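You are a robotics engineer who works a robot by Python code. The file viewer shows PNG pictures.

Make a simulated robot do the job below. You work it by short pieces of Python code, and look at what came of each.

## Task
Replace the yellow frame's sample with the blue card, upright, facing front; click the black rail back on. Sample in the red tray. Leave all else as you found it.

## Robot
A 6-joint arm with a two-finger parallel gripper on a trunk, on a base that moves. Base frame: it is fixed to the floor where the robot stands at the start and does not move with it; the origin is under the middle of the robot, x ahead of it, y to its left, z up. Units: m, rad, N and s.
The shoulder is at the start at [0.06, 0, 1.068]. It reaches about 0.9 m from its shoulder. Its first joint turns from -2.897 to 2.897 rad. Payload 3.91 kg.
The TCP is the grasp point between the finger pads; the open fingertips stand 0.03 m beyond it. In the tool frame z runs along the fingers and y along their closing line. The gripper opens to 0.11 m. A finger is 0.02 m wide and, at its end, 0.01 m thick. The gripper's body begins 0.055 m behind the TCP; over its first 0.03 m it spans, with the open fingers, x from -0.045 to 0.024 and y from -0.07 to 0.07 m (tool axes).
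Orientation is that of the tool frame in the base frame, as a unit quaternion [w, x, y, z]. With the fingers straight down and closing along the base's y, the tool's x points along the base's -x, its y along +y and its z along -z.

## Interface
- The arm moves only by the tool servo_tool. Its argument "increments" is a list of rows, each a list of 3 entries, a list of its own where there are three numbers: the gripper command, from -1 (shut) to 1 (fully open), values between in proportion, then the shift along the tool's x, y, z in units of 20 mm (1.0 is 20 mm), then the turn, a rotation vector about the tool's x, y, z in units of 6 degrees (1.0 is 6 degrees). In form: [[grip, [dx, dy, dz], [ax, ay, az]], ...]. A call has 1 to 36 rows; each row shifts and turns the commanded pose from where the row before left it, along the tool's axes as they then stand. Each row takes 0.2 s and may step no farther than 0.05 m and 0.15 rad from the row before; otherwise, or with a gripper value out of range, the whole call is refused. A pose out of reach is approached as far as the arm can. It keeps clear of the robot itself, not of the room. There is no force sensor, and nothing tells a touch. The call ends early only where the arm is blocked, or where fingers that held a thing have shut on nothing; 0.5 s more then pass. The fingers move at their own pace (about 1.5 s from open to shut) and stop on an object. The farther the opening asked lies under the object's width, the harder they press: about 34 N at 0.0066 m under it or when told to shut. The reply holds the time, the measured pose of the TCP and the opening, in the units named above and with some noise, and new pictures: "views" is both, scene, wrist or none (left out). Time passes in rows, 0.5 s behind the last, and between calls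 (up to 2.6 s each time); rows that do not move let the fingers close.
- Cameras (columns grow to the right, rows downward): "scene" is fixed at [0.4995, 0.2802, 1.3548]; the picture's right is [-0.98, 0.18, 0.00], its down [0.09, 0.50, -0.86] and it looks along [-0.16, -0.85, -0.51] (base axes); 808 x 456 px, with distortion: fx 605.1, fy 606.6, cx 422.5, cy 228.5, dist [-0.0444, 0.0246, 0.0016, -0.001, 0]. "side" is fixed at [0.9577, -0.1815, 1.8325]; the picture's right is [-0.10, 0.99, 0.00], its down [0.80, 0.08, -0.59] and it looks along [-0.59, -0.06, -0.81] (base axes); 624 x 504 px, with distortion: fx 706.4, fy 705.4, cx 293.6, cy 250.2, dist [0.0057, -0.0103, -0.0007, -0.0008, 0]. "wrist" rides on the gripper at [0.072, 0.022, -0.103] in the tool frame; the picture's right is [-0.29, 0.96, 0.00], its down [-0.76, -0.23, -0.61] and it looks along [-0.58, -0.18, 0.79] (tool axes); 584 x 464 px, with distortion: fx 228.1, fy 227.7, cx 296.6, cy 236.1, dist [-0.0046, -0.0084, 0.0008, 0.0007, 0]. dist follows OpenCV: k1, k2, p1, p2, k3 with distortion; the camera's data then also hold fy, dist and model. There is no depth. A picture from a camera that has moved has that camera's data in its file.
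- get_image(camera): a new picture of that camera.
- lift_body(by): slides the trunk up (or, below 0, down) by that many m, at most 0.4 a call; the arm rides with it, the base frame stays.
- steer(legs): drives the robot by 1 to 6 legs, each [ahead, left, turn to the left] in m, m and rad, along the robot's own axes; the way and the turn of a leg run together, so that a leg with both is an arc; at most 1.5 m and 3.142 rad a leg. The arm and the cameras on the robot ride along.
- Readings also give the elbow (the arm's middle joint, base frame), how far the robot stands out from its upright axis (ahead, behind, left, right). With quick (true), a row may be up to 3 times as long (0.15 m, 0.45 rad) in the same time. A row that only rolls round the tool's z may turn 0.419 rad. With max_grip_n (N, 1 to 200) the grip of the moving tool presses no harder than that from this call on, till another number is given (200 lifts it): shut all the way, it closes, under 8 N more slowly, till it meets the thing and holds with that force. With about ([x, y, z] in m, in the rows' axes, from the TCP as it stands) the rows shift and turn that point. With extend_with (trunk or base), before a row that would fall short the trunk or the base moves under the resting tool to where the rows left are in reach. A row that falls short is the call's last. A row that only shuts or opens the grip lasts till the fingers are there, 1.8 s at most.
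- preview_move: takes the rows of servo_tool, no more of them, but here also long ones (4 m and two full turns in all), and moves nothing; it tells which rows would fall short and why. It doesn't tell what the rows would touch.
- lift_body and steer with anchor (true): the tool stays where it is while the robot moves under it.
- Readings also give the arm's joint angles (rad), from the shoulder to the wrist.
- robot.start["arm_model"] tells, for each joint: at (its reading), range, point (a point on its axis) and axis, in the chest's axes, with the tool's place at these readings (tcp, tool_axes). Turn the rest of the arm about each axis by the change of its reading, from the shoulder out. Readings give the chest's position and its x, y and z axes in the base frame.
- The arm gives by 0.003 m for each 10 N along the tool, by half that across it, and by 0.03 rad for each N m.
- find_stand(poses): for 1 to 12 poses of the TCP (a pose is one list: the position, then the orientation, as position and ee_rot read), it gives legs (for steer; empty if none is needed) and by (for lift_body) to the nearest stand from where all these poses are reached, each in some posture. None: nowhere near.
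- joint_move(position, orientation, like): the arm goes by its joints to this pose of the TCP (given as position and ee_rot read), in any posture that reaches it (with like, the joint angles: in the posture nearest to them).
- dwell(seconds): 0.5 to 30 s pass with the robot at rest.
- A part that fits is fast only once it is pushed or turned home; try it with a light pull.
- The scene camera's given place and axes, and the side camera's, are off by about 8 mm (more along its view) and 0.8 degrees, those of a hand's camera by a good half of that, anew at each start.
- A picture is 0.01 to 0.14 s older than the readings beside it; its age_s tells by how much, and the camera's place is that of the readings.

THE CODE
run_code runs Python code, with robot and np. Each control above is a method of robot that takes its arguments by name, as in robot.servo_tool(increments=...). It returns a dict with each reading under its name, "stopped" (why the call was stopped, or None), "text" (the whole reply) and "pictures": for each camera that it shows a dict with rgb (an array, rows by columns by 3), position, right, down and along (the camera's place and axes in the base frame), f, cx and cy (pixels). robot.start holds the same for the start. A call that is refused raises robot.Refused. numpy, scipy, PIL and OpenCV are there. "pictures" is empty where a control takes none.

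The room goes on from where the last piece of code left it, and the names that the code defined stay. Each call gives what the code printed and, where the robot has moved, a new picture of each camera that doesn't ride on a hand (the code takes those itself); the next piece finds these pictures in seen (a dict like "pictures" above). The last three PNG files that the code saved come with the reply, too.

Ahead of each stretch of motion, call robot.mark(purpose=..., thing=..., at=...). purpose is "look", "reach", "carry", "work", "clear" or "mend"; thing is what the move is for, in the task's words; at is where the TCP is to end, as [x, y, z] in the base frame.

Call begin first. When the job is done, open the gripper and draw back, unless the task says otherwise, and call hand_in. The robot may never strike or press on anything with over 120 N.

Request:
begin()

```text
The code runs in /workdir/runs/start0.
time_s: 0.0
position: [0.2042, -0.3806, 1.1264]
ee_rot: [0.0, 0.001, 1.0, 0.0]
opening: 0.1099
joint angles: [1.206, 0.309, 0.0, 1.45, 0.0, 1.381, -1.206]
elbow: [0.0884, -0.0779, 1.4231]
trunk travel left (down, up): [-0.508, 0.082]
robot x, y, heading: [0.0023, 0.0029, -0.0]
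stands out: [0.296, 0.296, 0.296, 0.45]
chest position: [-0.0004, 0.0001, 1.0682]
chest axes: [[1.0, 0.0, 0.0], [0.0, 1.0, 0.0003], [0.0, -0.0003, 1.0]]
at 0 s; pictures: scene, side
```

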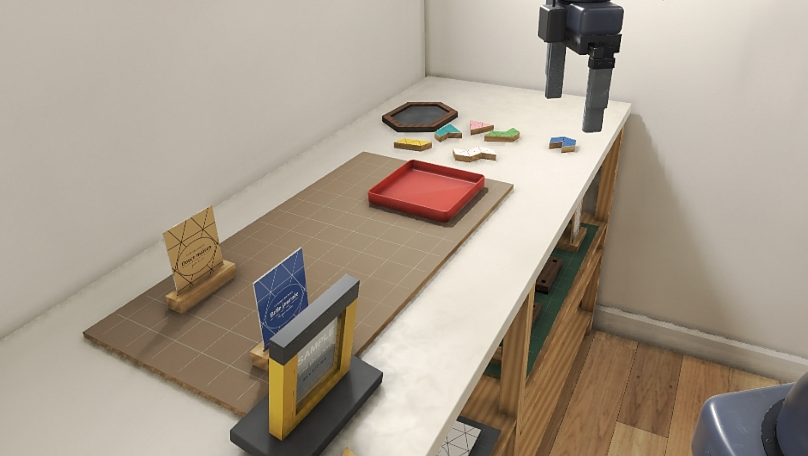

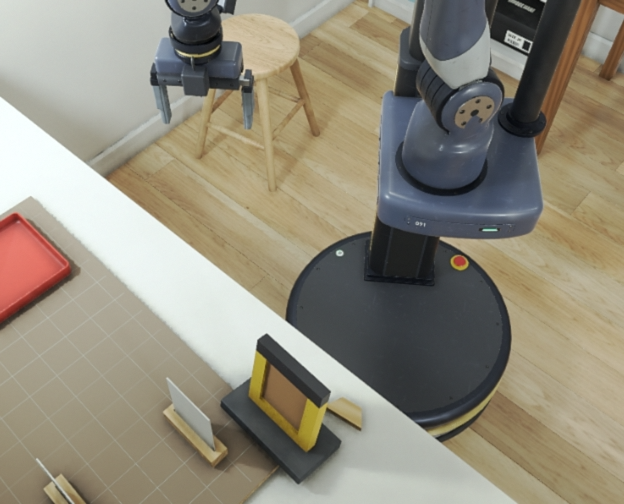

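```python
import cv2, json
from PIL import Image
s=robot.start
print({k:v for k,v in s.items() if k not in ('pictures',)})
print(s['pictures'].keys())
for c in s['pictures']:
    print(c,{k:v for k,v in s['pictures'][c].items() if k!='rgb'})
w=robot.get_image(camera='wrist')
print({k:v for k,v in w['pictures']['wrist'].items() if k!='rgb'})
Image.fromarray(w['pictures']['wrist']['rgb']).save('w.png')
def crop(p,box,sc,name):
    im=Image.fromarray(p['rgb']).crop(box); im=im.resize((im.width*sc,im.height*sc),Image.BICUBIC); im.save(name)
crop(s['pictures']['scene'],(220,230,400,456),5,'a.png')
crop(s['pictures']['side'],(150,320,380,500),5,'b.png')
```

```text
{'stopped': None, 'text': 'time_s: 0.0\nposition: [0.2042, -0.3806, 1.1264]\nee_rot: [0.0, 0.001, 1.0, 0.0]\nopening: 0.1099\njoint angles: [1.206, 0.309, 0.0, 1.45, 0.0, 1.381, -1.206]\nelbow: [0.0884, -0.0779, 1.4231]\ntrunk travel left (down, up): [-0.508, 0.082]\nrobot x, y, heading: [0.0023, 0.0029, -0.0]\nstands out: [0.296, 0.296, 0.296, 0.45]\nchest position: [-0.0004, 0.0001, 1.0682]\nchest axes: [[1.0, 0.0, 0.0], [0.0, 1.0, 0.0003], [0.0, -0.0003, 1.0]]', 'time_s': 0.0, 'position': [0.2042, -0.3806, 1.1264], 'ee_rot': [0.0, 0.001, 1.0, 0.0], 'opening': 0.1099, 'joint angles': [1.206, 0.309, 0.0, 1.45, 0.0, 1.381, -1.206], 'elbow': [0.0884, -0.0779, 1.4231], 'trunk travel left (down, up)': [-0.508, 0.082], 'robot x, y, heading': [0.0023, 0.0029, -0.0], 'stands out': [0.296, 0.296, 0.296, 0.45], 'chest position': [-0.0004, 0.0001, 1.0682], 'chest axes': [[1.0, 0.0, 0.0], [0.0, 1.0, 0.0003], [0.0, -0.0003, 1.0]], 'arm_model': {'at': [1.20637, 0.30927, 0.0, 1.45124, -0.00017, 1.38108, -1.20637], 'range': [[-2.86234, 2.86234], [-1.46608, 2.05949], [0.0, 0.0], [0.03491, 2.6529], [-2.86234, 2.86234], [-2.00713,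 2.00713], [-3.00197, 3.00197]], 'point': [[0.06, 0.0003, -0.1655], [0.06, 0.0003, 0.0002], [0.0718, -0.0307, 0.1042], [0.0893, -0.0764, 0.356], [0.1249, -0.1697, 0.3063], [0.2049, -0.3794, 0.2633], [0.2049, -0.3794, 0.1933]], 'axis': [[0.0, -0.0003, -1.0], [0.9343, 0.3564, -0.0001], [0.0, 0.0, 0.0], [0.9343, 0.3564, -0.0001], [0.35, -0.9176, -0.1883], [0.9343, 0.3564, -0.0002], [-0.0001, -0.0004, -1.0]], 'slides': [False, False, False, False, False, False, False], 'tcp': [0.2049, -0.3795, 0.0583], 'tool_axes': [[-1.0, 0.0, 0.0001], [0.0, 1.0, -0.0004], [-0.0001, -0.0004, -1.0]]}}
dict_keys(['scene', 'wrist', 'side'])
scene {'position': array([0.4995, 0.2802, 1.3548]), 'right': array([-0.9837,  0.1799,  0.    ]), 'down': array([ 0.0912,  0.4985, -0.8621]), 'along': array([-0.1551, -0.848 , -0.5068]), 'f': 605.1, 'cx': 422.5, 'cy': 228.5, 'fy': 606.6, 'dist': array([-0.0444,  0.0246,  0.0016, -0.001 ,  0.    ]), 'model': 'radial', 'age_s': 0.089}
wrist {'position': array([ 0.1334, -0.3593,  1.228 ]), 'right': array([2.904e-01, 9.569e-01, 6.000e-04]), 'down': array([ 0.7599, -0.231 ,  0.6076]), 'along': array([ 0.5816, -0.176 , -0.7942]), 'f': 228.1, 'cx': 296.6, 'cy': 236.1, 'fy': 227.7, 'dist': array([-0.0046, -0.0084,  0.0008,  0.0007,  0.    ]), 'model': 'radial', 'age_s': 0.035}
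side {'position': array([ 0.9577, -0.1815,  1.8325]), 'right': array([-0.1001,  0.995 ,  0.    ]), 'down': array([ 0.8037,  0.0808, -0.5896]), 'along': array([-0.5866, -0.059 , -0.8077]), 'f': 706.4, 'cx': 293.6, 'cy': 250.2, 'fy': 705.4, 'dist': array([ 0.0057, -0.0103, -0.0007, -0.0008,  0.    ]), 'model': 'radial', 'age_s': 0.101}
{'position': array([ 0.1334, -0.3593,  1.228 ]), 'right': array([2.904e-01, 9.569e-01, 6.000e-04]), 'down': array([ 0.7599, -0.231 ,  0.6076]), 'along': array([ 0.5816, -0.176 , -0.7942]), 'f': 228.1, 'cx': 296.6, 'cy': 236.1, 'fy': 227.7, 'dist': array([-0.0046, -0.0084,  0.0008,  0.0007,  0.    ]), 'model': 'radial', 'age_s': 0.035}
at 0 s; pictures: w.png, a.png, b.png
```

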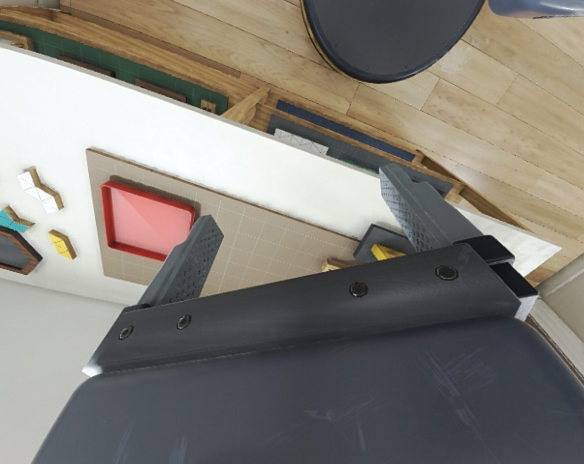

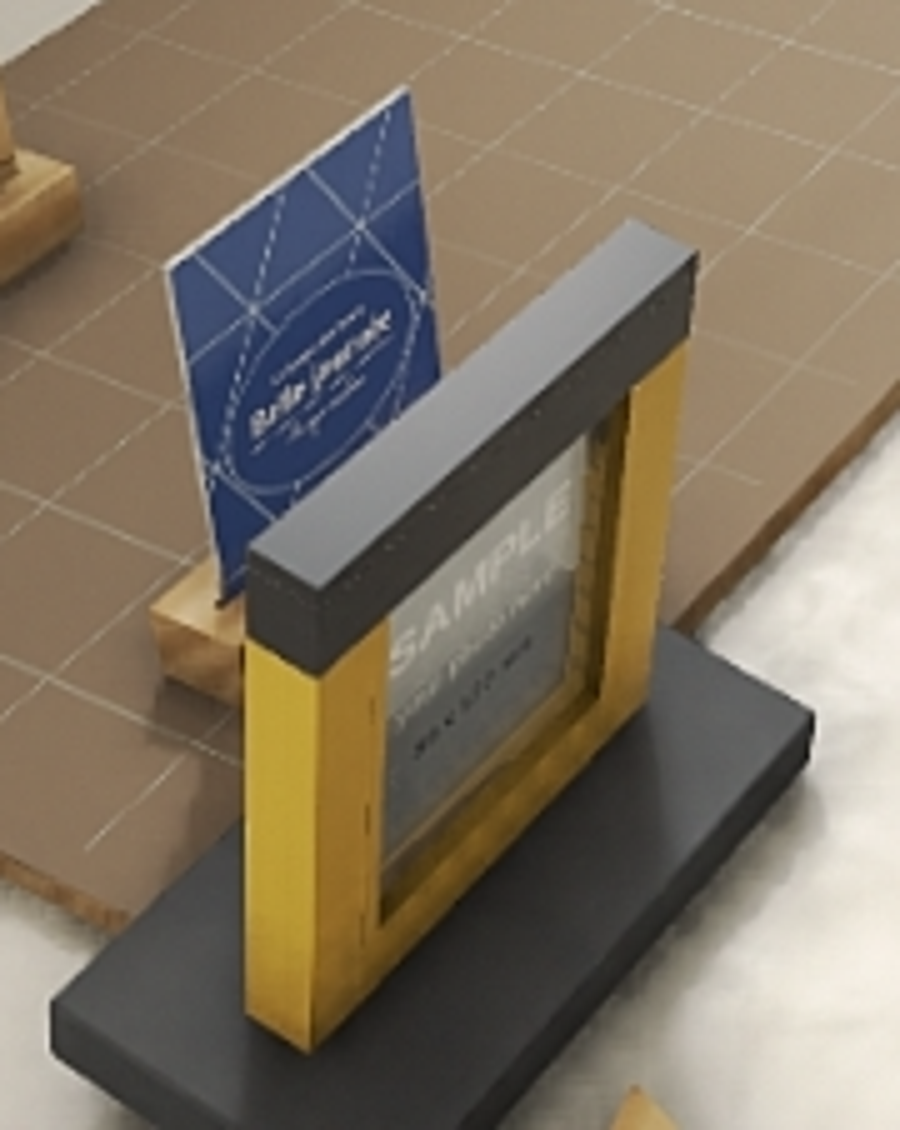

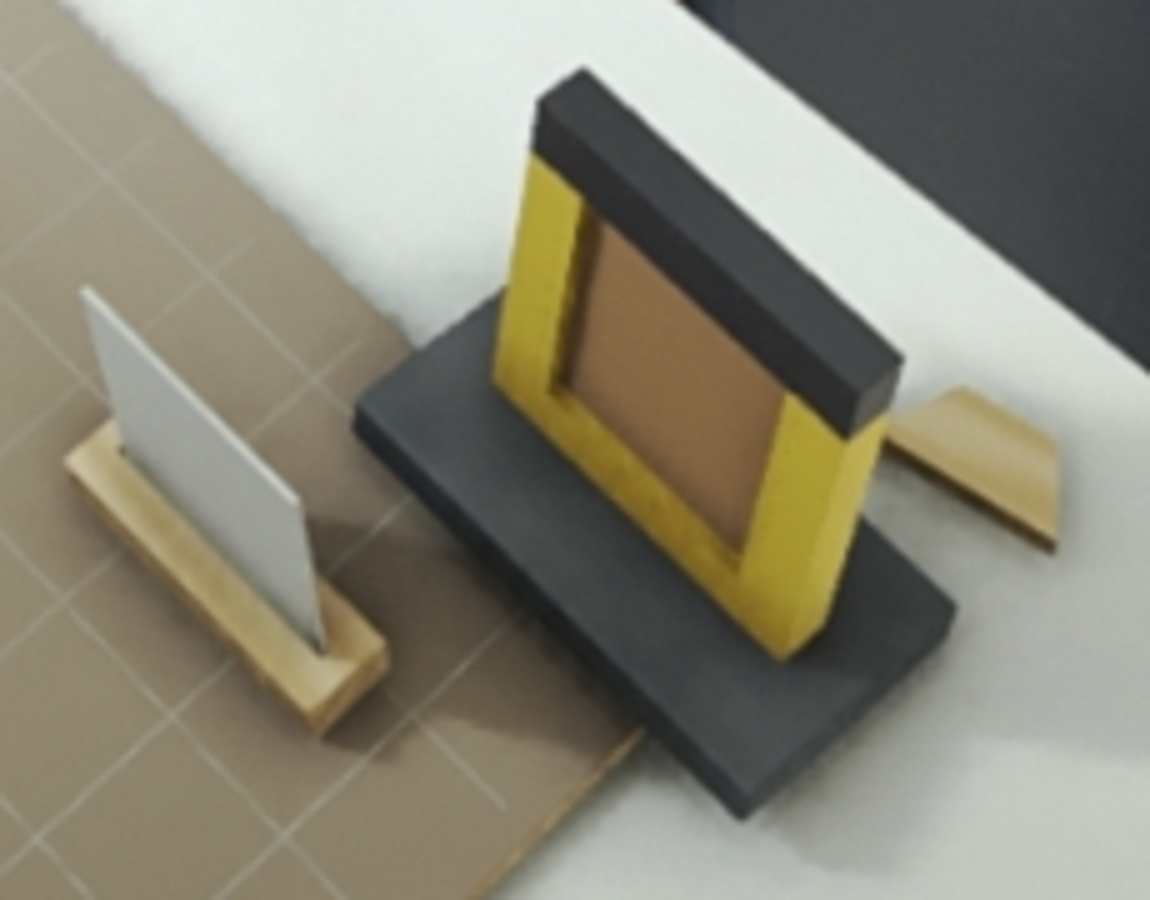

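```python
from scipy.spatial.transform import Rotation as Rot
from scipy.optimize import least_squares
from PIL import ImageDraw
def avg(cam,n=8):
    ps=[robot.get_image(camera=cam)['pictures'][cam] for i in range(n)]
    p=dict(ps[-1]); p['rgb']=np.clip(np.mean([q['rgb'].astype(float) for q in ps],0),0,255).round().astype(np.uint8)
    for k in ('position','right','down','along'): p[k]=np.mean([q[k] for q in ps],0)
    return p
def Kof(p): return np.array([[p['f'],0,p['cx']],[0,p.get('fy',p['f']),p['cy']],[0,0,1.]])
def Rof(p):
    R=np.array([p['right'],p['down'],p['along']],float); u,_,vt=np.linalg.svd(R); return u@vt
def proj(p,X):
    X=np.atleast_2d(np.array(X,float)); Xc=(X-p['position'])@Rof(p).T
    uv,_=cv2.projectPoints(Xc,np.zeros(3),np.zeros(3),Kof(p),np.array(p['dist'],float)); return uv.reshape(-1,2)
def ray(p,uv):
    n=cv2.undistortPoints(np.array(uv,float).reshape(1,1,2),Kof(p),np.array(p['dist'],float)).ravel()
    d=Rof(p).T@np.array([n[0],n[1],1]); return d/np.linalg.norm(d)
def onz(p,uv,z):
    d=ray(p,uv); return p['position']+d*(z-p['position'][2])/d[2]
def tri(obs):
    A=np.zeros((3,3));b=np.zeros(3)
    for p,uv in obs:
        d=ray(p,uv);M=np.eye(3)-np.outer(d,d);A+=M;b+=M@p['position']
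    X=np.linalg.solve(A,b)
    return X,[np.round(proj(p,X)[0]-uv,1) for p,uv in obs]
def zoom(p,box,sc,name,step=10,pts=None,lines=None,gain=1.0,gamma=1.0):
    x0,y0,x1,y1=box
    a=p['rgb'].astype(float)/255; a=np.clip(gain*a**gamma,0,1)*255
    im=Image.fromarray(a.astype(np.uint8)).crop(box); im=im.resize((im.width*sc,im.height*sc),Image.BICUBIC)
    d=ImageDraw.Draw(im)
    f=lambda u,v:((u-x0+.5)*sc,(v-y0+.5)*sc)
    if step:
        for u in range((x0//step+1)*step,x1,step):
            X,_=f(u,0); d.line([(X,0),(X,7)],fill=(255,0,0)); d.text((X+2,6),str(u),fill=(255,0,0))
            for v in range((y0//step+1)*step,y1,step):
                X,Y=f(u,v); d.point([(X,Y),(X+1,Y),(X-1,Y),(X,Y+1),(X,Y-1)],fill=(255,0,0))
        for v in range((y0//step+1)*step,y1,step):
            _,Y=f(0,v); d.line([(0,Y),(7,Y)],fill=(255,0,0)); d.text((8,Y-5),str(v),fill=(255,0,0))
    if pts is not None:
        for u,v in pts:
            X,Y=f(u,v); d.ellipse([X-3,Y-3,X+3,Y+3],outline=(0,255,0))
    if lines is not None:
        for a_,b_ in lines:
            uv=proj(p,np.linspace(a_,b_,8)); d.line([f(*q) for q in uv],fill=(0,255,0))
    im.save(name)
np.set_printoptions(precision=4,suppress=True)
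S0=avg('scene');D0=avg('side');W0=avg('wrist')
zoom(S0,(240,235,370,375),8,'a.png')
zoom(D0,(210,325,350,490),7,'b.png',gamma=0.7)
zoom(D0,(150,365,240,475),9,'c.png')
```

```text
at 0 s; pictures: a.png, b.png, c.png
```

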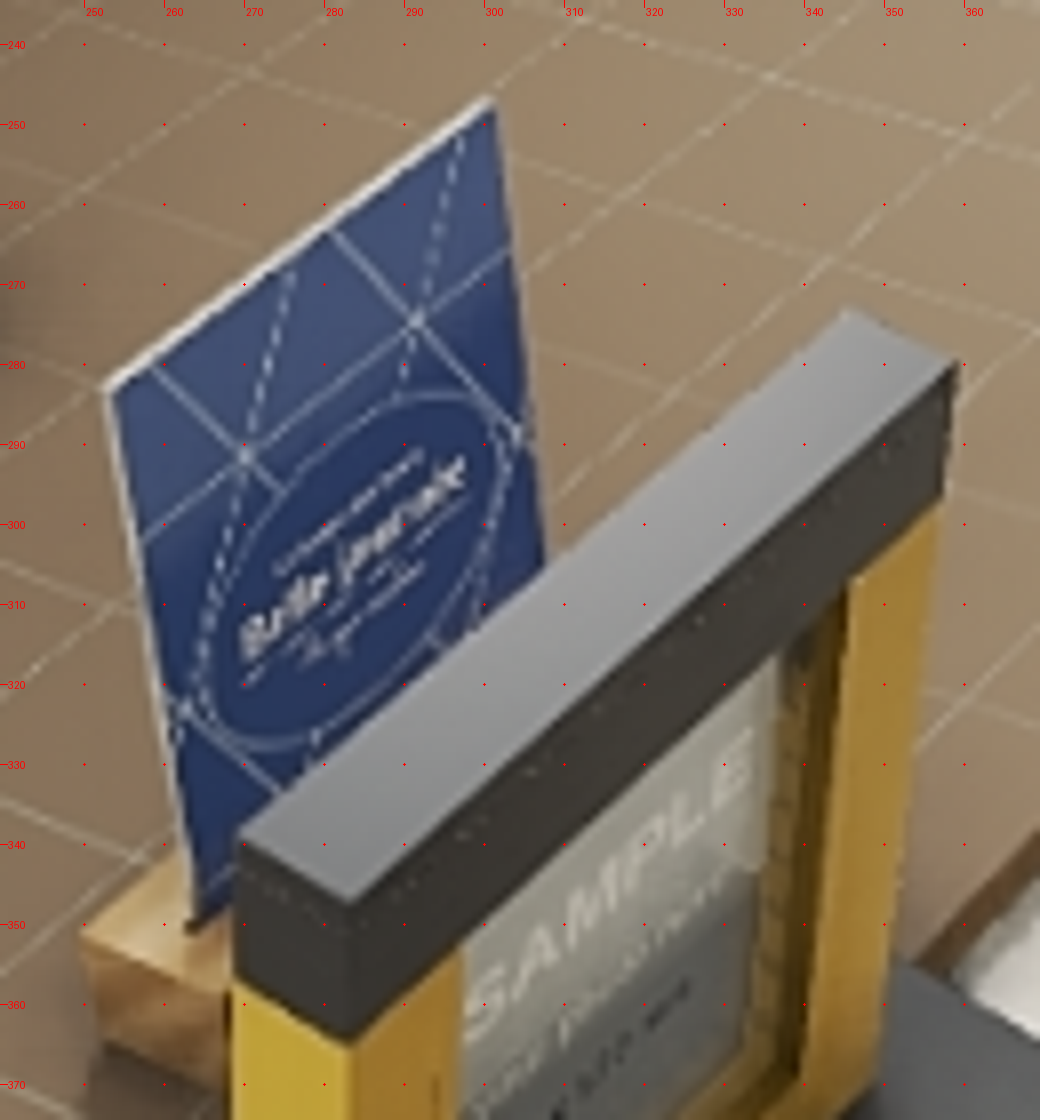

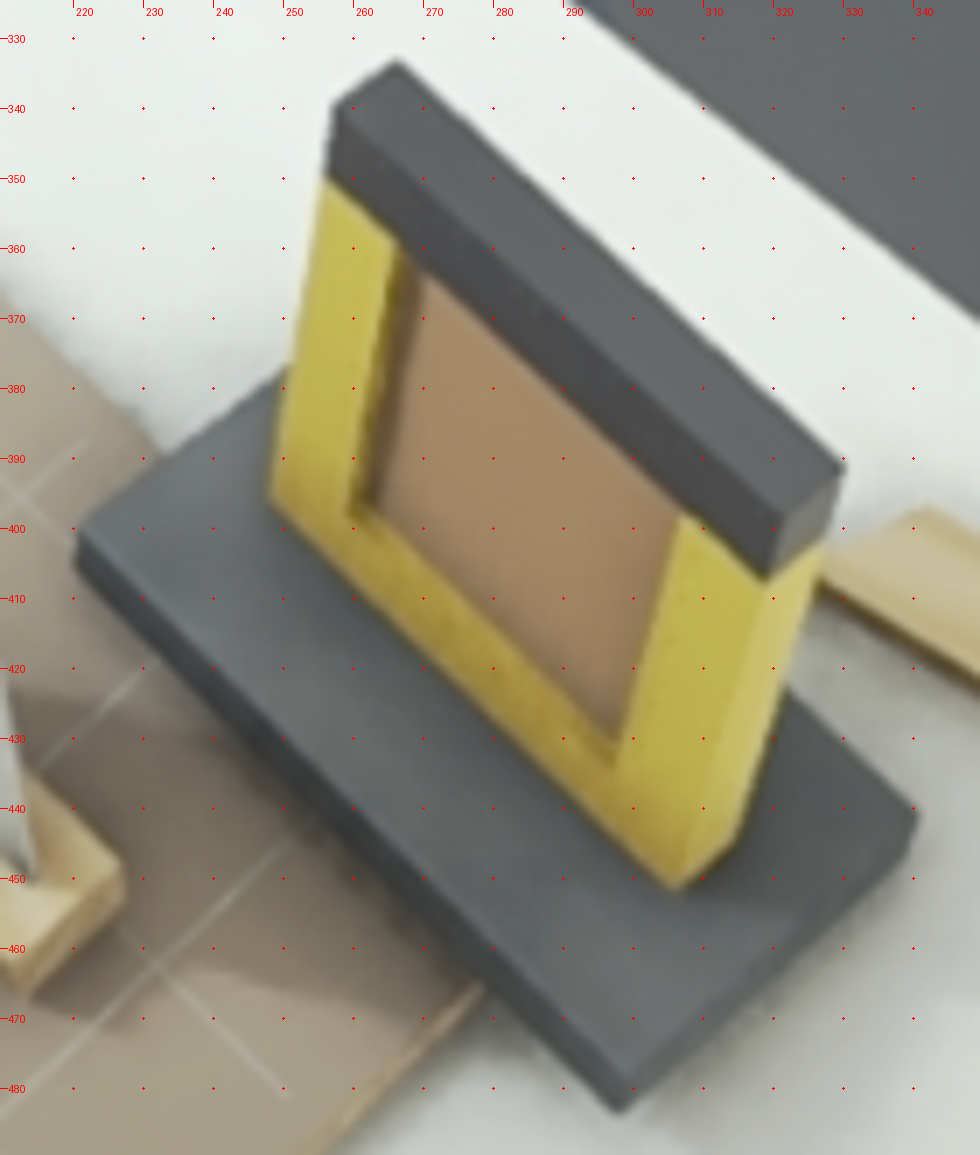

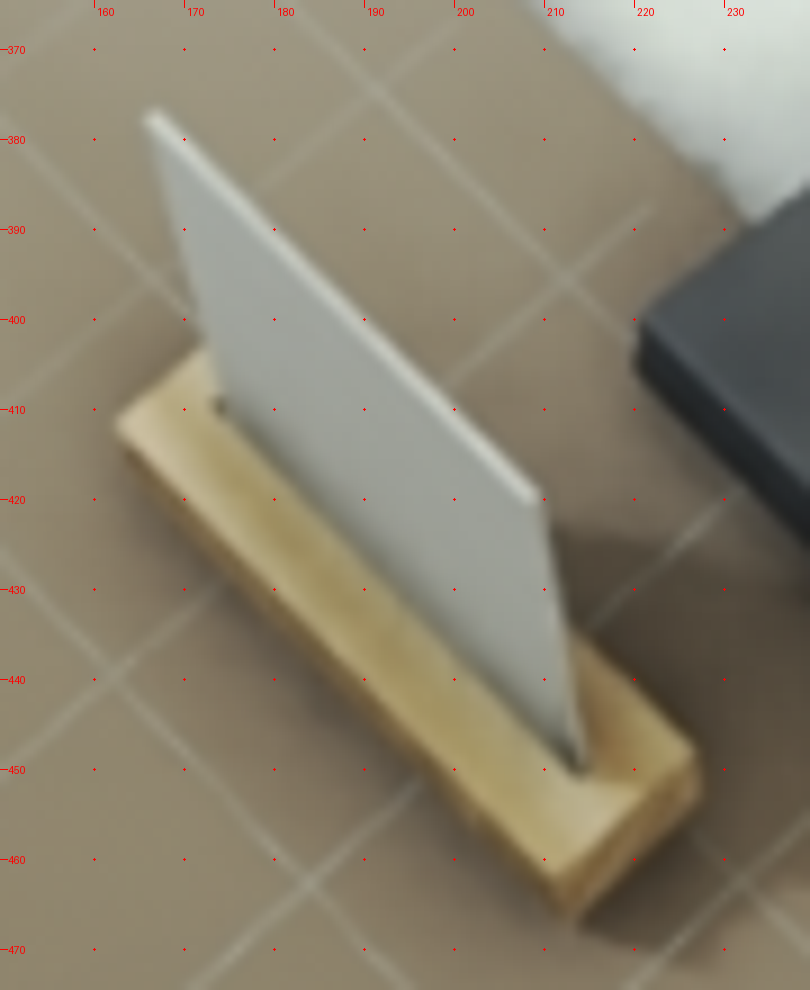

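```python
zoom(S0,(220,330,400,456),6,'a.png')
zoom(S0,(355,140,525,235),7,'b.png')
zoom(D0,(0,180,110,335),7,'c.png')
M={'rail_far_front':((359.2,279.6),(266.2,332.8)),'rail_far_back':((345.8,273),(257,339.5)),
'rail_near_front':((283.3,347.3),(330.5,391.2)),'rail_near_back':((269,339),(321.3,398)),
'rail_near_back_low':((268.7,357),(319,408)),
'card_far':((300.8,246.8),(166.3,377.2)),'card_near':((252.7,283.2),(209,420.2)),
}
for k,(a,b) in M.items(): print(k,tri([(S0,a),(D0,b)]))
```

```text
rail_far_front (array([ 0.4721, -0.2695,  0.9667]), [array([-2. ,  1.7]), array([-0.4, -2. ])])
rail_far_back (array([ 0.4858, -0.2806,  0.9698]), [array([-1.9,  1.6]), array([-0.4, -1.9])])
rail_near_front (array([ 0.5524, -0.1736,  0.966 ]), [array([-1.4,  1.2]), array([-0.4, -1.2])])
rail_near_back (array([ 0.5653, -0.1848,  0.9692]), [array([-1. ,  0.8]), array([-0.3, -0.9])])
rail_near_back_low (array([ 0.5688, -0.1869,  0.9449]), [array([-1. ,  0.9]), array([-0.3, -0.9])])
card_far (array([ 0.5379, -0.4026,  0.9343]), [array([-1.8,  1.5]), array([-0.5, -2.1])])
card_near (array([ 0.5948, -0.3327,  0.9335]), [array([-1.6,  1.3]), array([-0.5, -1.7])])
at 0 s; pictures: a.png, b.png, c.png
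```

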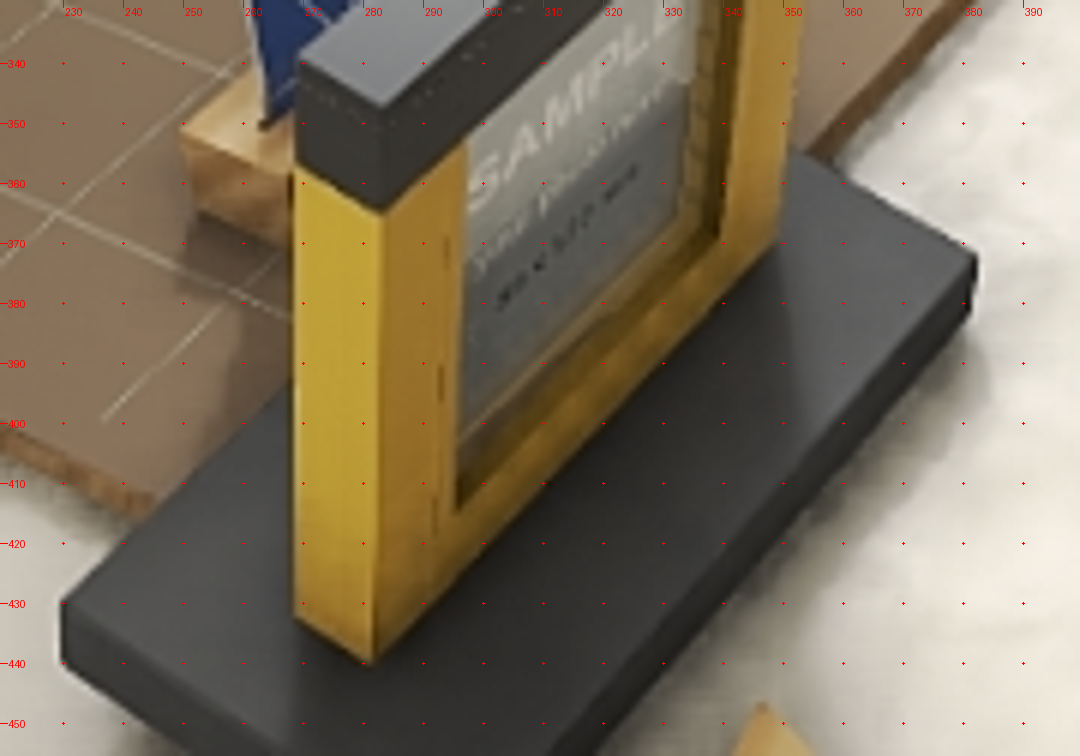

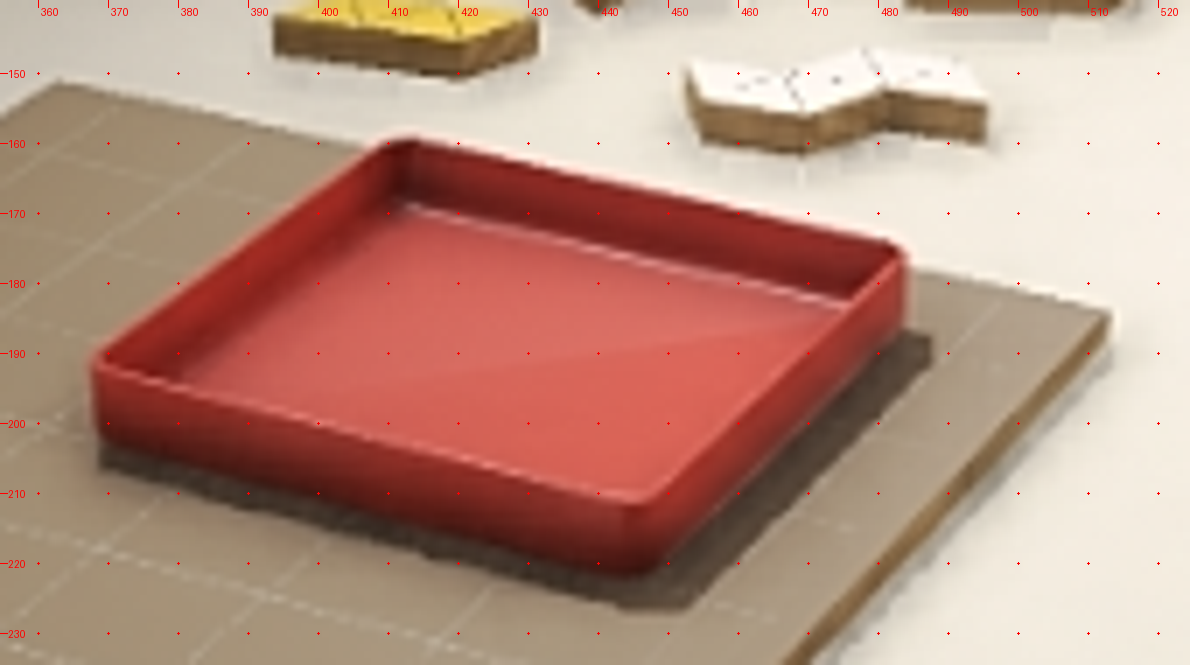

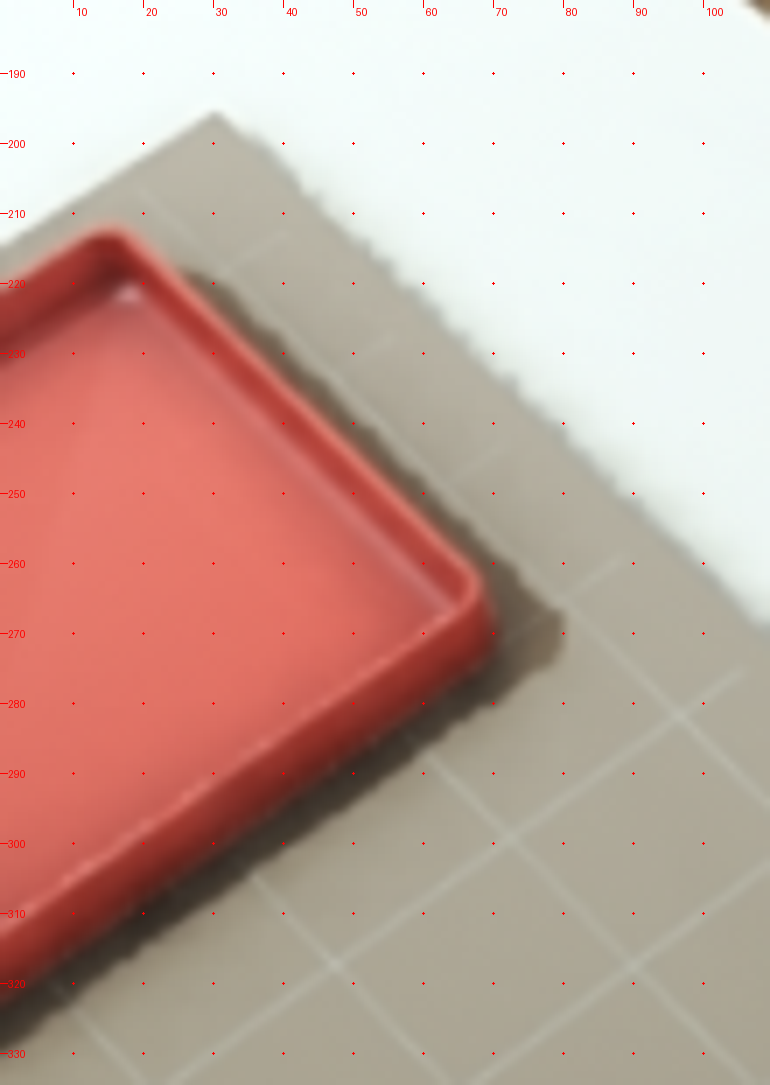

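```python
zoom(S0,(525,0,635,140),8,'a.png',gamma=0.7)
zoom(D0,(140,25,270,140),8,'b.png',gamma=0.7)
zoom(W0,(70,130,480,310),3,'c.png',gamma=0.8,step=20)
M.update({'mat_far_front':((513.5,184.2),(30.2,195.5)),'foot_near_back_top':((229.5,430),(299.5,478)),'foot_near_back_bot':((229.5,440),(298,484)),
'post_near_back':((268.3,432),(306,452)),'post_near_front':((281.5,440.3),(314.3,445)),'holder_near_back':((249.5,351),(211.3,461.8))})
for k,(a,b) in M.items(): print(k,tri([(S0,a),(D0,b)]))
```

```text
rail_far_front (array([ 0.4721, -0.2695,  0.9667]), [array([-2. ,  1.7]), array([-0.4, -2. ])])
rail_far_back (array([ 0.4858, -0.2806,  0.9698]), [array([-1.9,  1.6]), array([-0.4, -1.9])])
rail_near_front (array([ 0.5524, -0.1736,  0.966 ]), [array([-1.4,  1.2]), array([-0.4, -1.2])])
rail_near_back (array([ 0.5653, -0.1848,  0.9692]), [array([-1. ,  0.8]), array([-0.3, -0.9])])
rail_near_back_low (array([ 0.5688, -0.1869,  0.9449]), [array([-1. ,  0.9]), array([-0.3, -0.9])])
card_far (array([ 0.5379, -0.4026,  0.9343]), [array([-1.8,  1.5]), array([-0.5, -2.1])])
card_near (array([ 0.5948, -0.3327,  0.9335]), [array([-1.6,  1.3]), array([-0.5, -1.7])])
mat_far_front (array([ 0.1246, -0.7716,  0.8057]), [array([-2.7,  2.4]), array([-0. , -3.8])])
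foot_near_back_top (array([ 0.6269, -0.2069,  0.8297]), [array([-1.2,  1. ]), array([-0.5, -1.1])])
foot_near_back_bot (array([ 0.6299, -0.2087,  0.8121]), [array([-1.2,  1. ]), array([-0.5, -1.1])])
post_near_back (array([ 0.5858, -0.2014,  0.8243]), [array([-1.4,  1.2]), array([-0.5, -1.2])])
post_near_front (array([ 0.5722, -0.1904,  0.8203]), [array([-1.7,  1.5]), array([-0.6, -1.5])])
holder_near_back (array([ 0.6142, -0.3366,  0.8267]), [array([-1.6,  1.3]), array([-0.6, -1.7])])
at 0 s; pictures: a.png, b.png, c.png
```

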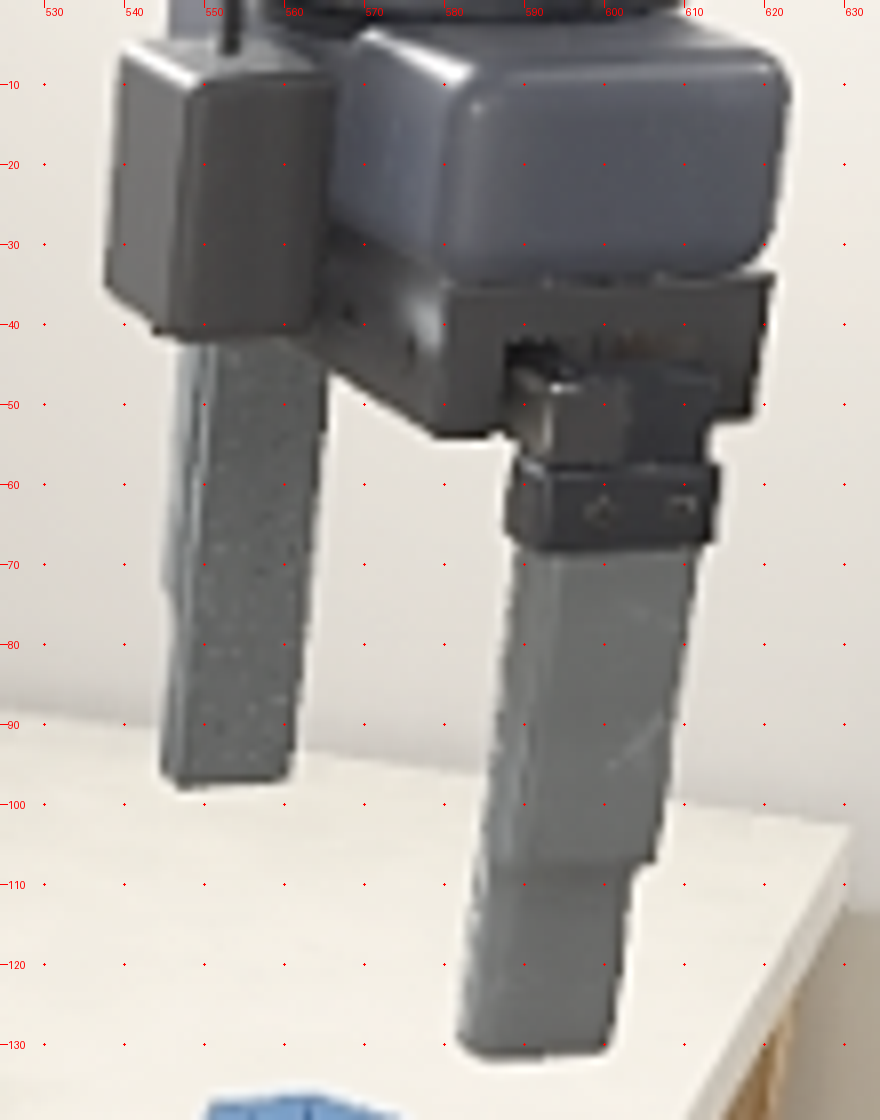

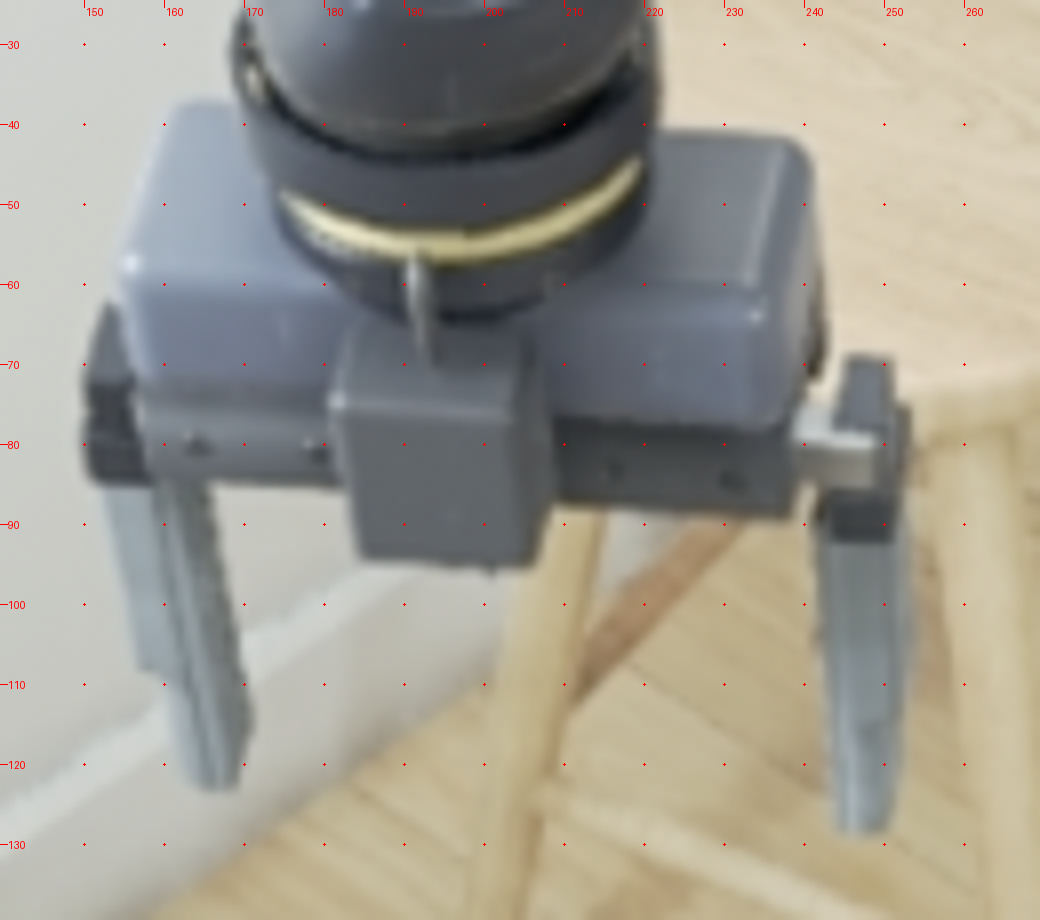

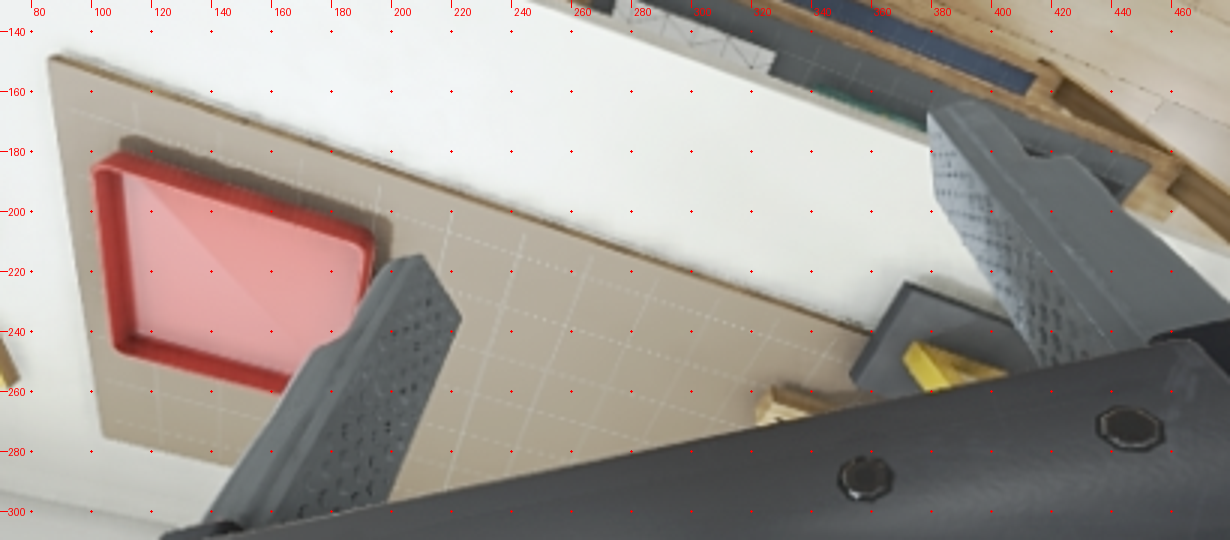

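```python
def Rq(q): return Rot.from_quat([q[1],q[2],q[3],q[0]]).as_matrix()
def qR(R): q=Rot.from_matrix(R).as_quat(); return [q[3],q[0],q[1],q[2]]
def boxlines(c,R,lo,hi):
    L=[]
    P=lambda i,j,k: np.array(c)+R@np.array([(lo,hi)[i][0],(lo,hi)[j][1],(lo,hi)[k][2]])
    for a in (0,1):
        for b in (0,1):
            L+= [(P(0,a,b),P(1,a,b)),(P(a,0,b),P(a,1,b)),(P(a,b,0),P(a,b,1))]
    return L
r=robot.get_image(camera='wrist'); print({k:v for k,v in r.items() if k!='pictures'})
P0=np.array(s['position']);R0=Rq(s['ee_rot'])
def fingers(P,R,o): return boxlines(P,R,(-.01,o/2,0.0),(.01,o/2+.01,.03))+boxlines(P,R,(-.01,-o/2-.01,0.0),(.01,-o/2,.03))
FL=fingers(P0,R0,.11)
zoom(S0,(525,60,635,150),9,'a.png',gamma=0.7,lines=FL)
zoom(D0,(140,85,270,145),8,'b.png',gamma=0.7,lines=FL)
zoom(W0,(160,140,440,280),4,'c.png',gamma=0.8,step=20,lines=FL)
```

```text
{'stopped': None, 'text': 'taken', 'taken': ''}
at 0 s; pictures: a.png, b.png, c.png
```

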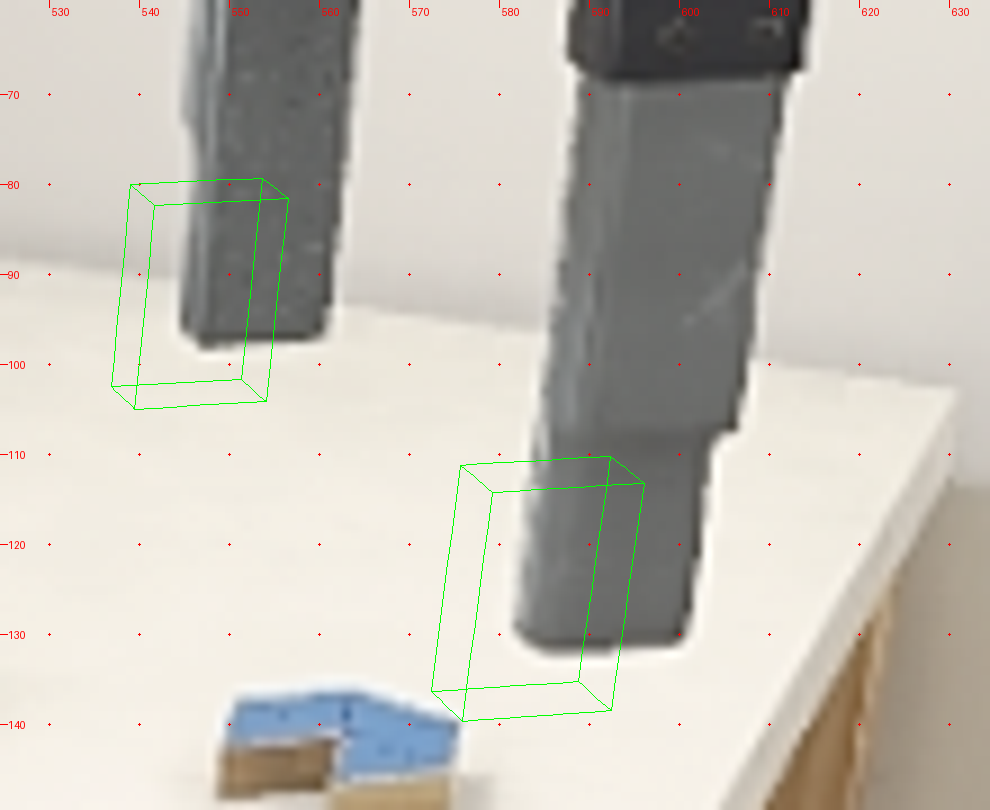

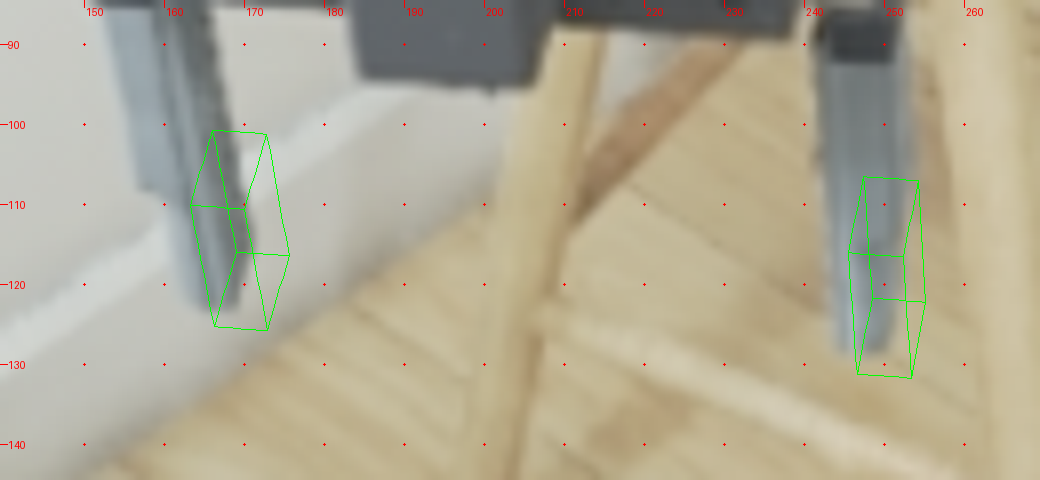

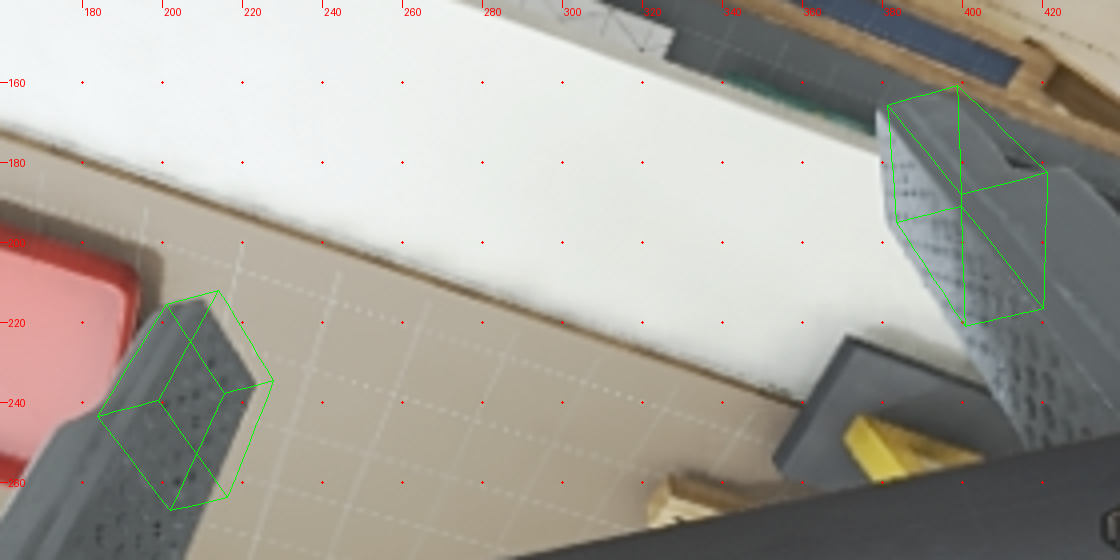

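```python
zm=0.806
for k,uv in {'far_front':(513.5,184.2),'far_back':(362.5,151),'near_back':(83,333)}.items(): print(k,onz(S0,uv,zm))
print(onz(D0,(30.2,195.5),zm),onz(D0,(233,390),zm))
O=onz(D0,(30.2,195.5),zm); e=onz(D0,(233,390),zm)-O; th=np.arctan2(e[1],e[0]); print(np.degrees(th))
def rect(p,O,th,z,ur=(-.05,.8),vr=(-.05,.45),res=0.0008):
    u=np.arange(*ur,res);v=np.arange(*vr,res);U,V=np.meshgrid(u,v)
    eu=np.array([np.cos(th),np.sin(th),0]);ev=np.array([np.sin(th),-np.cos(th),0])
    X=np.array([O[0],O[1],z])+U[...,None]*eu+V[...,None]*ev
    uv=proj(p,X.reshape(-1,3)).reshape(*U.shape,2).astype(np.float32)
    return cv2.remap(p['rgb'],uv[...,0],uv[...,1],cv2.INTER_CUBIC)
for p,n in ((S0,'a'),(D0,'b'),(W0,'c')): Image.fromarray(rect(p,O,th,zm)).save(n+'.png')
```

```text
far_front [ 0.1161 -0.7803  0.806 ]
far_back [ 0.4038 -1.0067  0.806 ]
near_back [ 0.8493 -0.4417  0.806 ]
[ 0.134  -0.7683  0.806 ] [ 0.4928 -0.3239  0.806 ]
51.084927960825844
at 0 s; pictures: a.png, b.png, c.png
```

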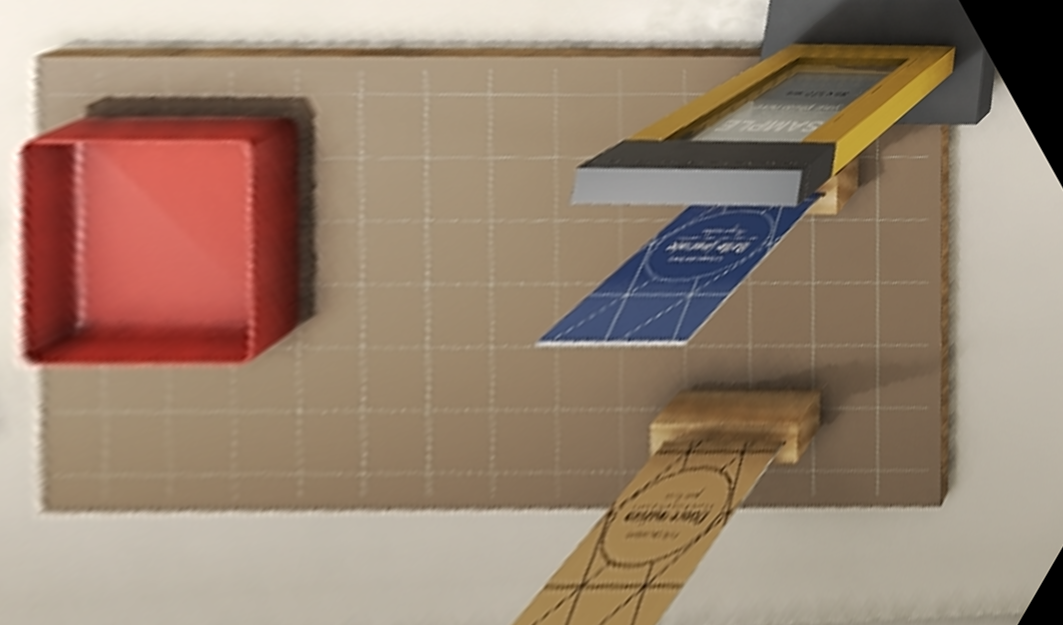

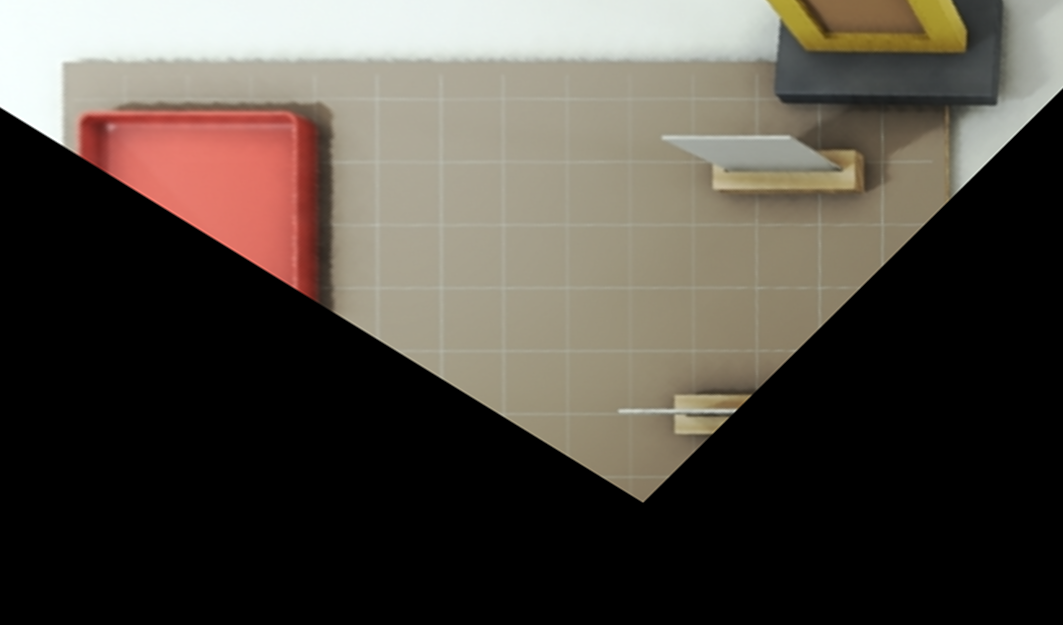

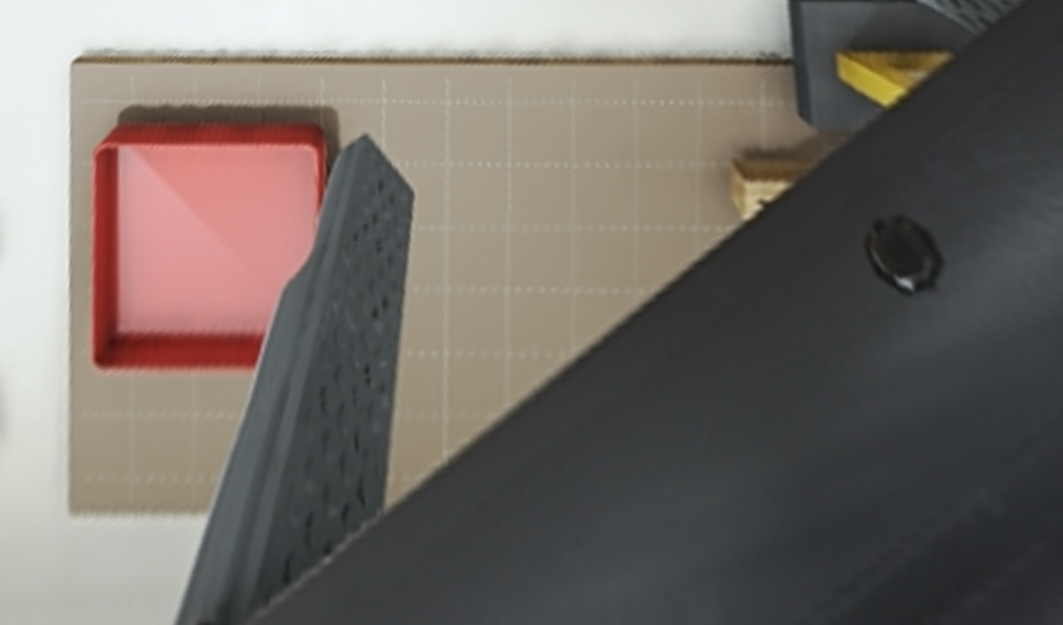

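```python
from scipy import ndimage as ndi
def crossings(p,O,th,z,guess,cells,res=0.0008,win=9,half=22,minc=1.5):
    im=rect(p,O,th,z,res=res).astype(float); g=im.mean(2)
    ru=-ndi.gaussian_filter1d(g,1.8,axis=1,order=2)*1.8**2; rv=-ndi.gaussian_filter1d(g,1.8,axis=0,order=2)*1.8**2
    eu=np.array([np.cos(th),np.sin(th),0]);ev=np.array([np.sin(th),-np.cos(th),0])
    out={}
    for k,j in cells:
        a,b=guess(k,j); ok=True
        for it in range(2):
            ai,bi=int(round(a)),int(round(b)); w_=win if it==0 else 3
            pu=ru[bi-half:bi+half+1,ai-w_:ai+w_+1].mean(0); pv=rv[bi-w_:bi+w_+1,ai-half:ai+half+1].mean(1)
            def pk(q):
                i=int(np.argmax(q))
                if i in(0,len(q)-1): return None
                return i-w_+.5*(q[i-1]-q[i+1])/(q[i-1]-2*q[i]+q[i+1])
            du,dv=pk(pu),pk(pv)
            if du is None or dv is None: ok=False;break
            a,b=ai+du,bi+dv
        if not ok or min(pu.max(),pv.max())<minc: continue
        patch=im[bi-half:bi+half+1,ai-half:ai+half+1]; m=np.median(patch.reshape(-1,3),0)
        arm=np.concatenate([patch[half-4:half+5].reshape(-1,3),patch[:,half-4:half+5].reshape(-1,3)])
        if np.abs(arm-m).max()>55 or (m-arm).max()>25 or not(m[0]>m[2]+10 and m[0]-m[1]<40): continue
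        X=np.array([O[0],O[1],z])+(a*res-.05)*eu+(b*res-.05)*ev
        out[(k,j)]=proj(p,X)[0]
    return out
cells=[(k,j) for k in range(1,14) for j in range(7)]
gS=crossings(S0,O,th,zm,lambda k,j:(363+(k-5)*64.5,94+63*j),cells,minc=1.0)
gD=crossings(D0,O,th,zm,lambda k,j:(378+(k-5)*63,99+63*j),cells,minc=1.0)
gW=crossings(W0,O,th,zm,lambda k,j:(384+(k-5)*63,102+62.8*j),cells,minc=1.0)
print(len(gS),len(gD),len(gW))
zoom(S0,(60,130,540,430),2,'a.png',step=0,pts=gS.values())
zoom(D0,(0,180,330,504),3,'b.png',step=0,pts=gD.values())
zoom(W0,(70,130,400,310),3,'c.png',step=0,pts=gW.values())
```

```text
44 33 23
at 0 s; pictures: a.png, b.png, c.png
```

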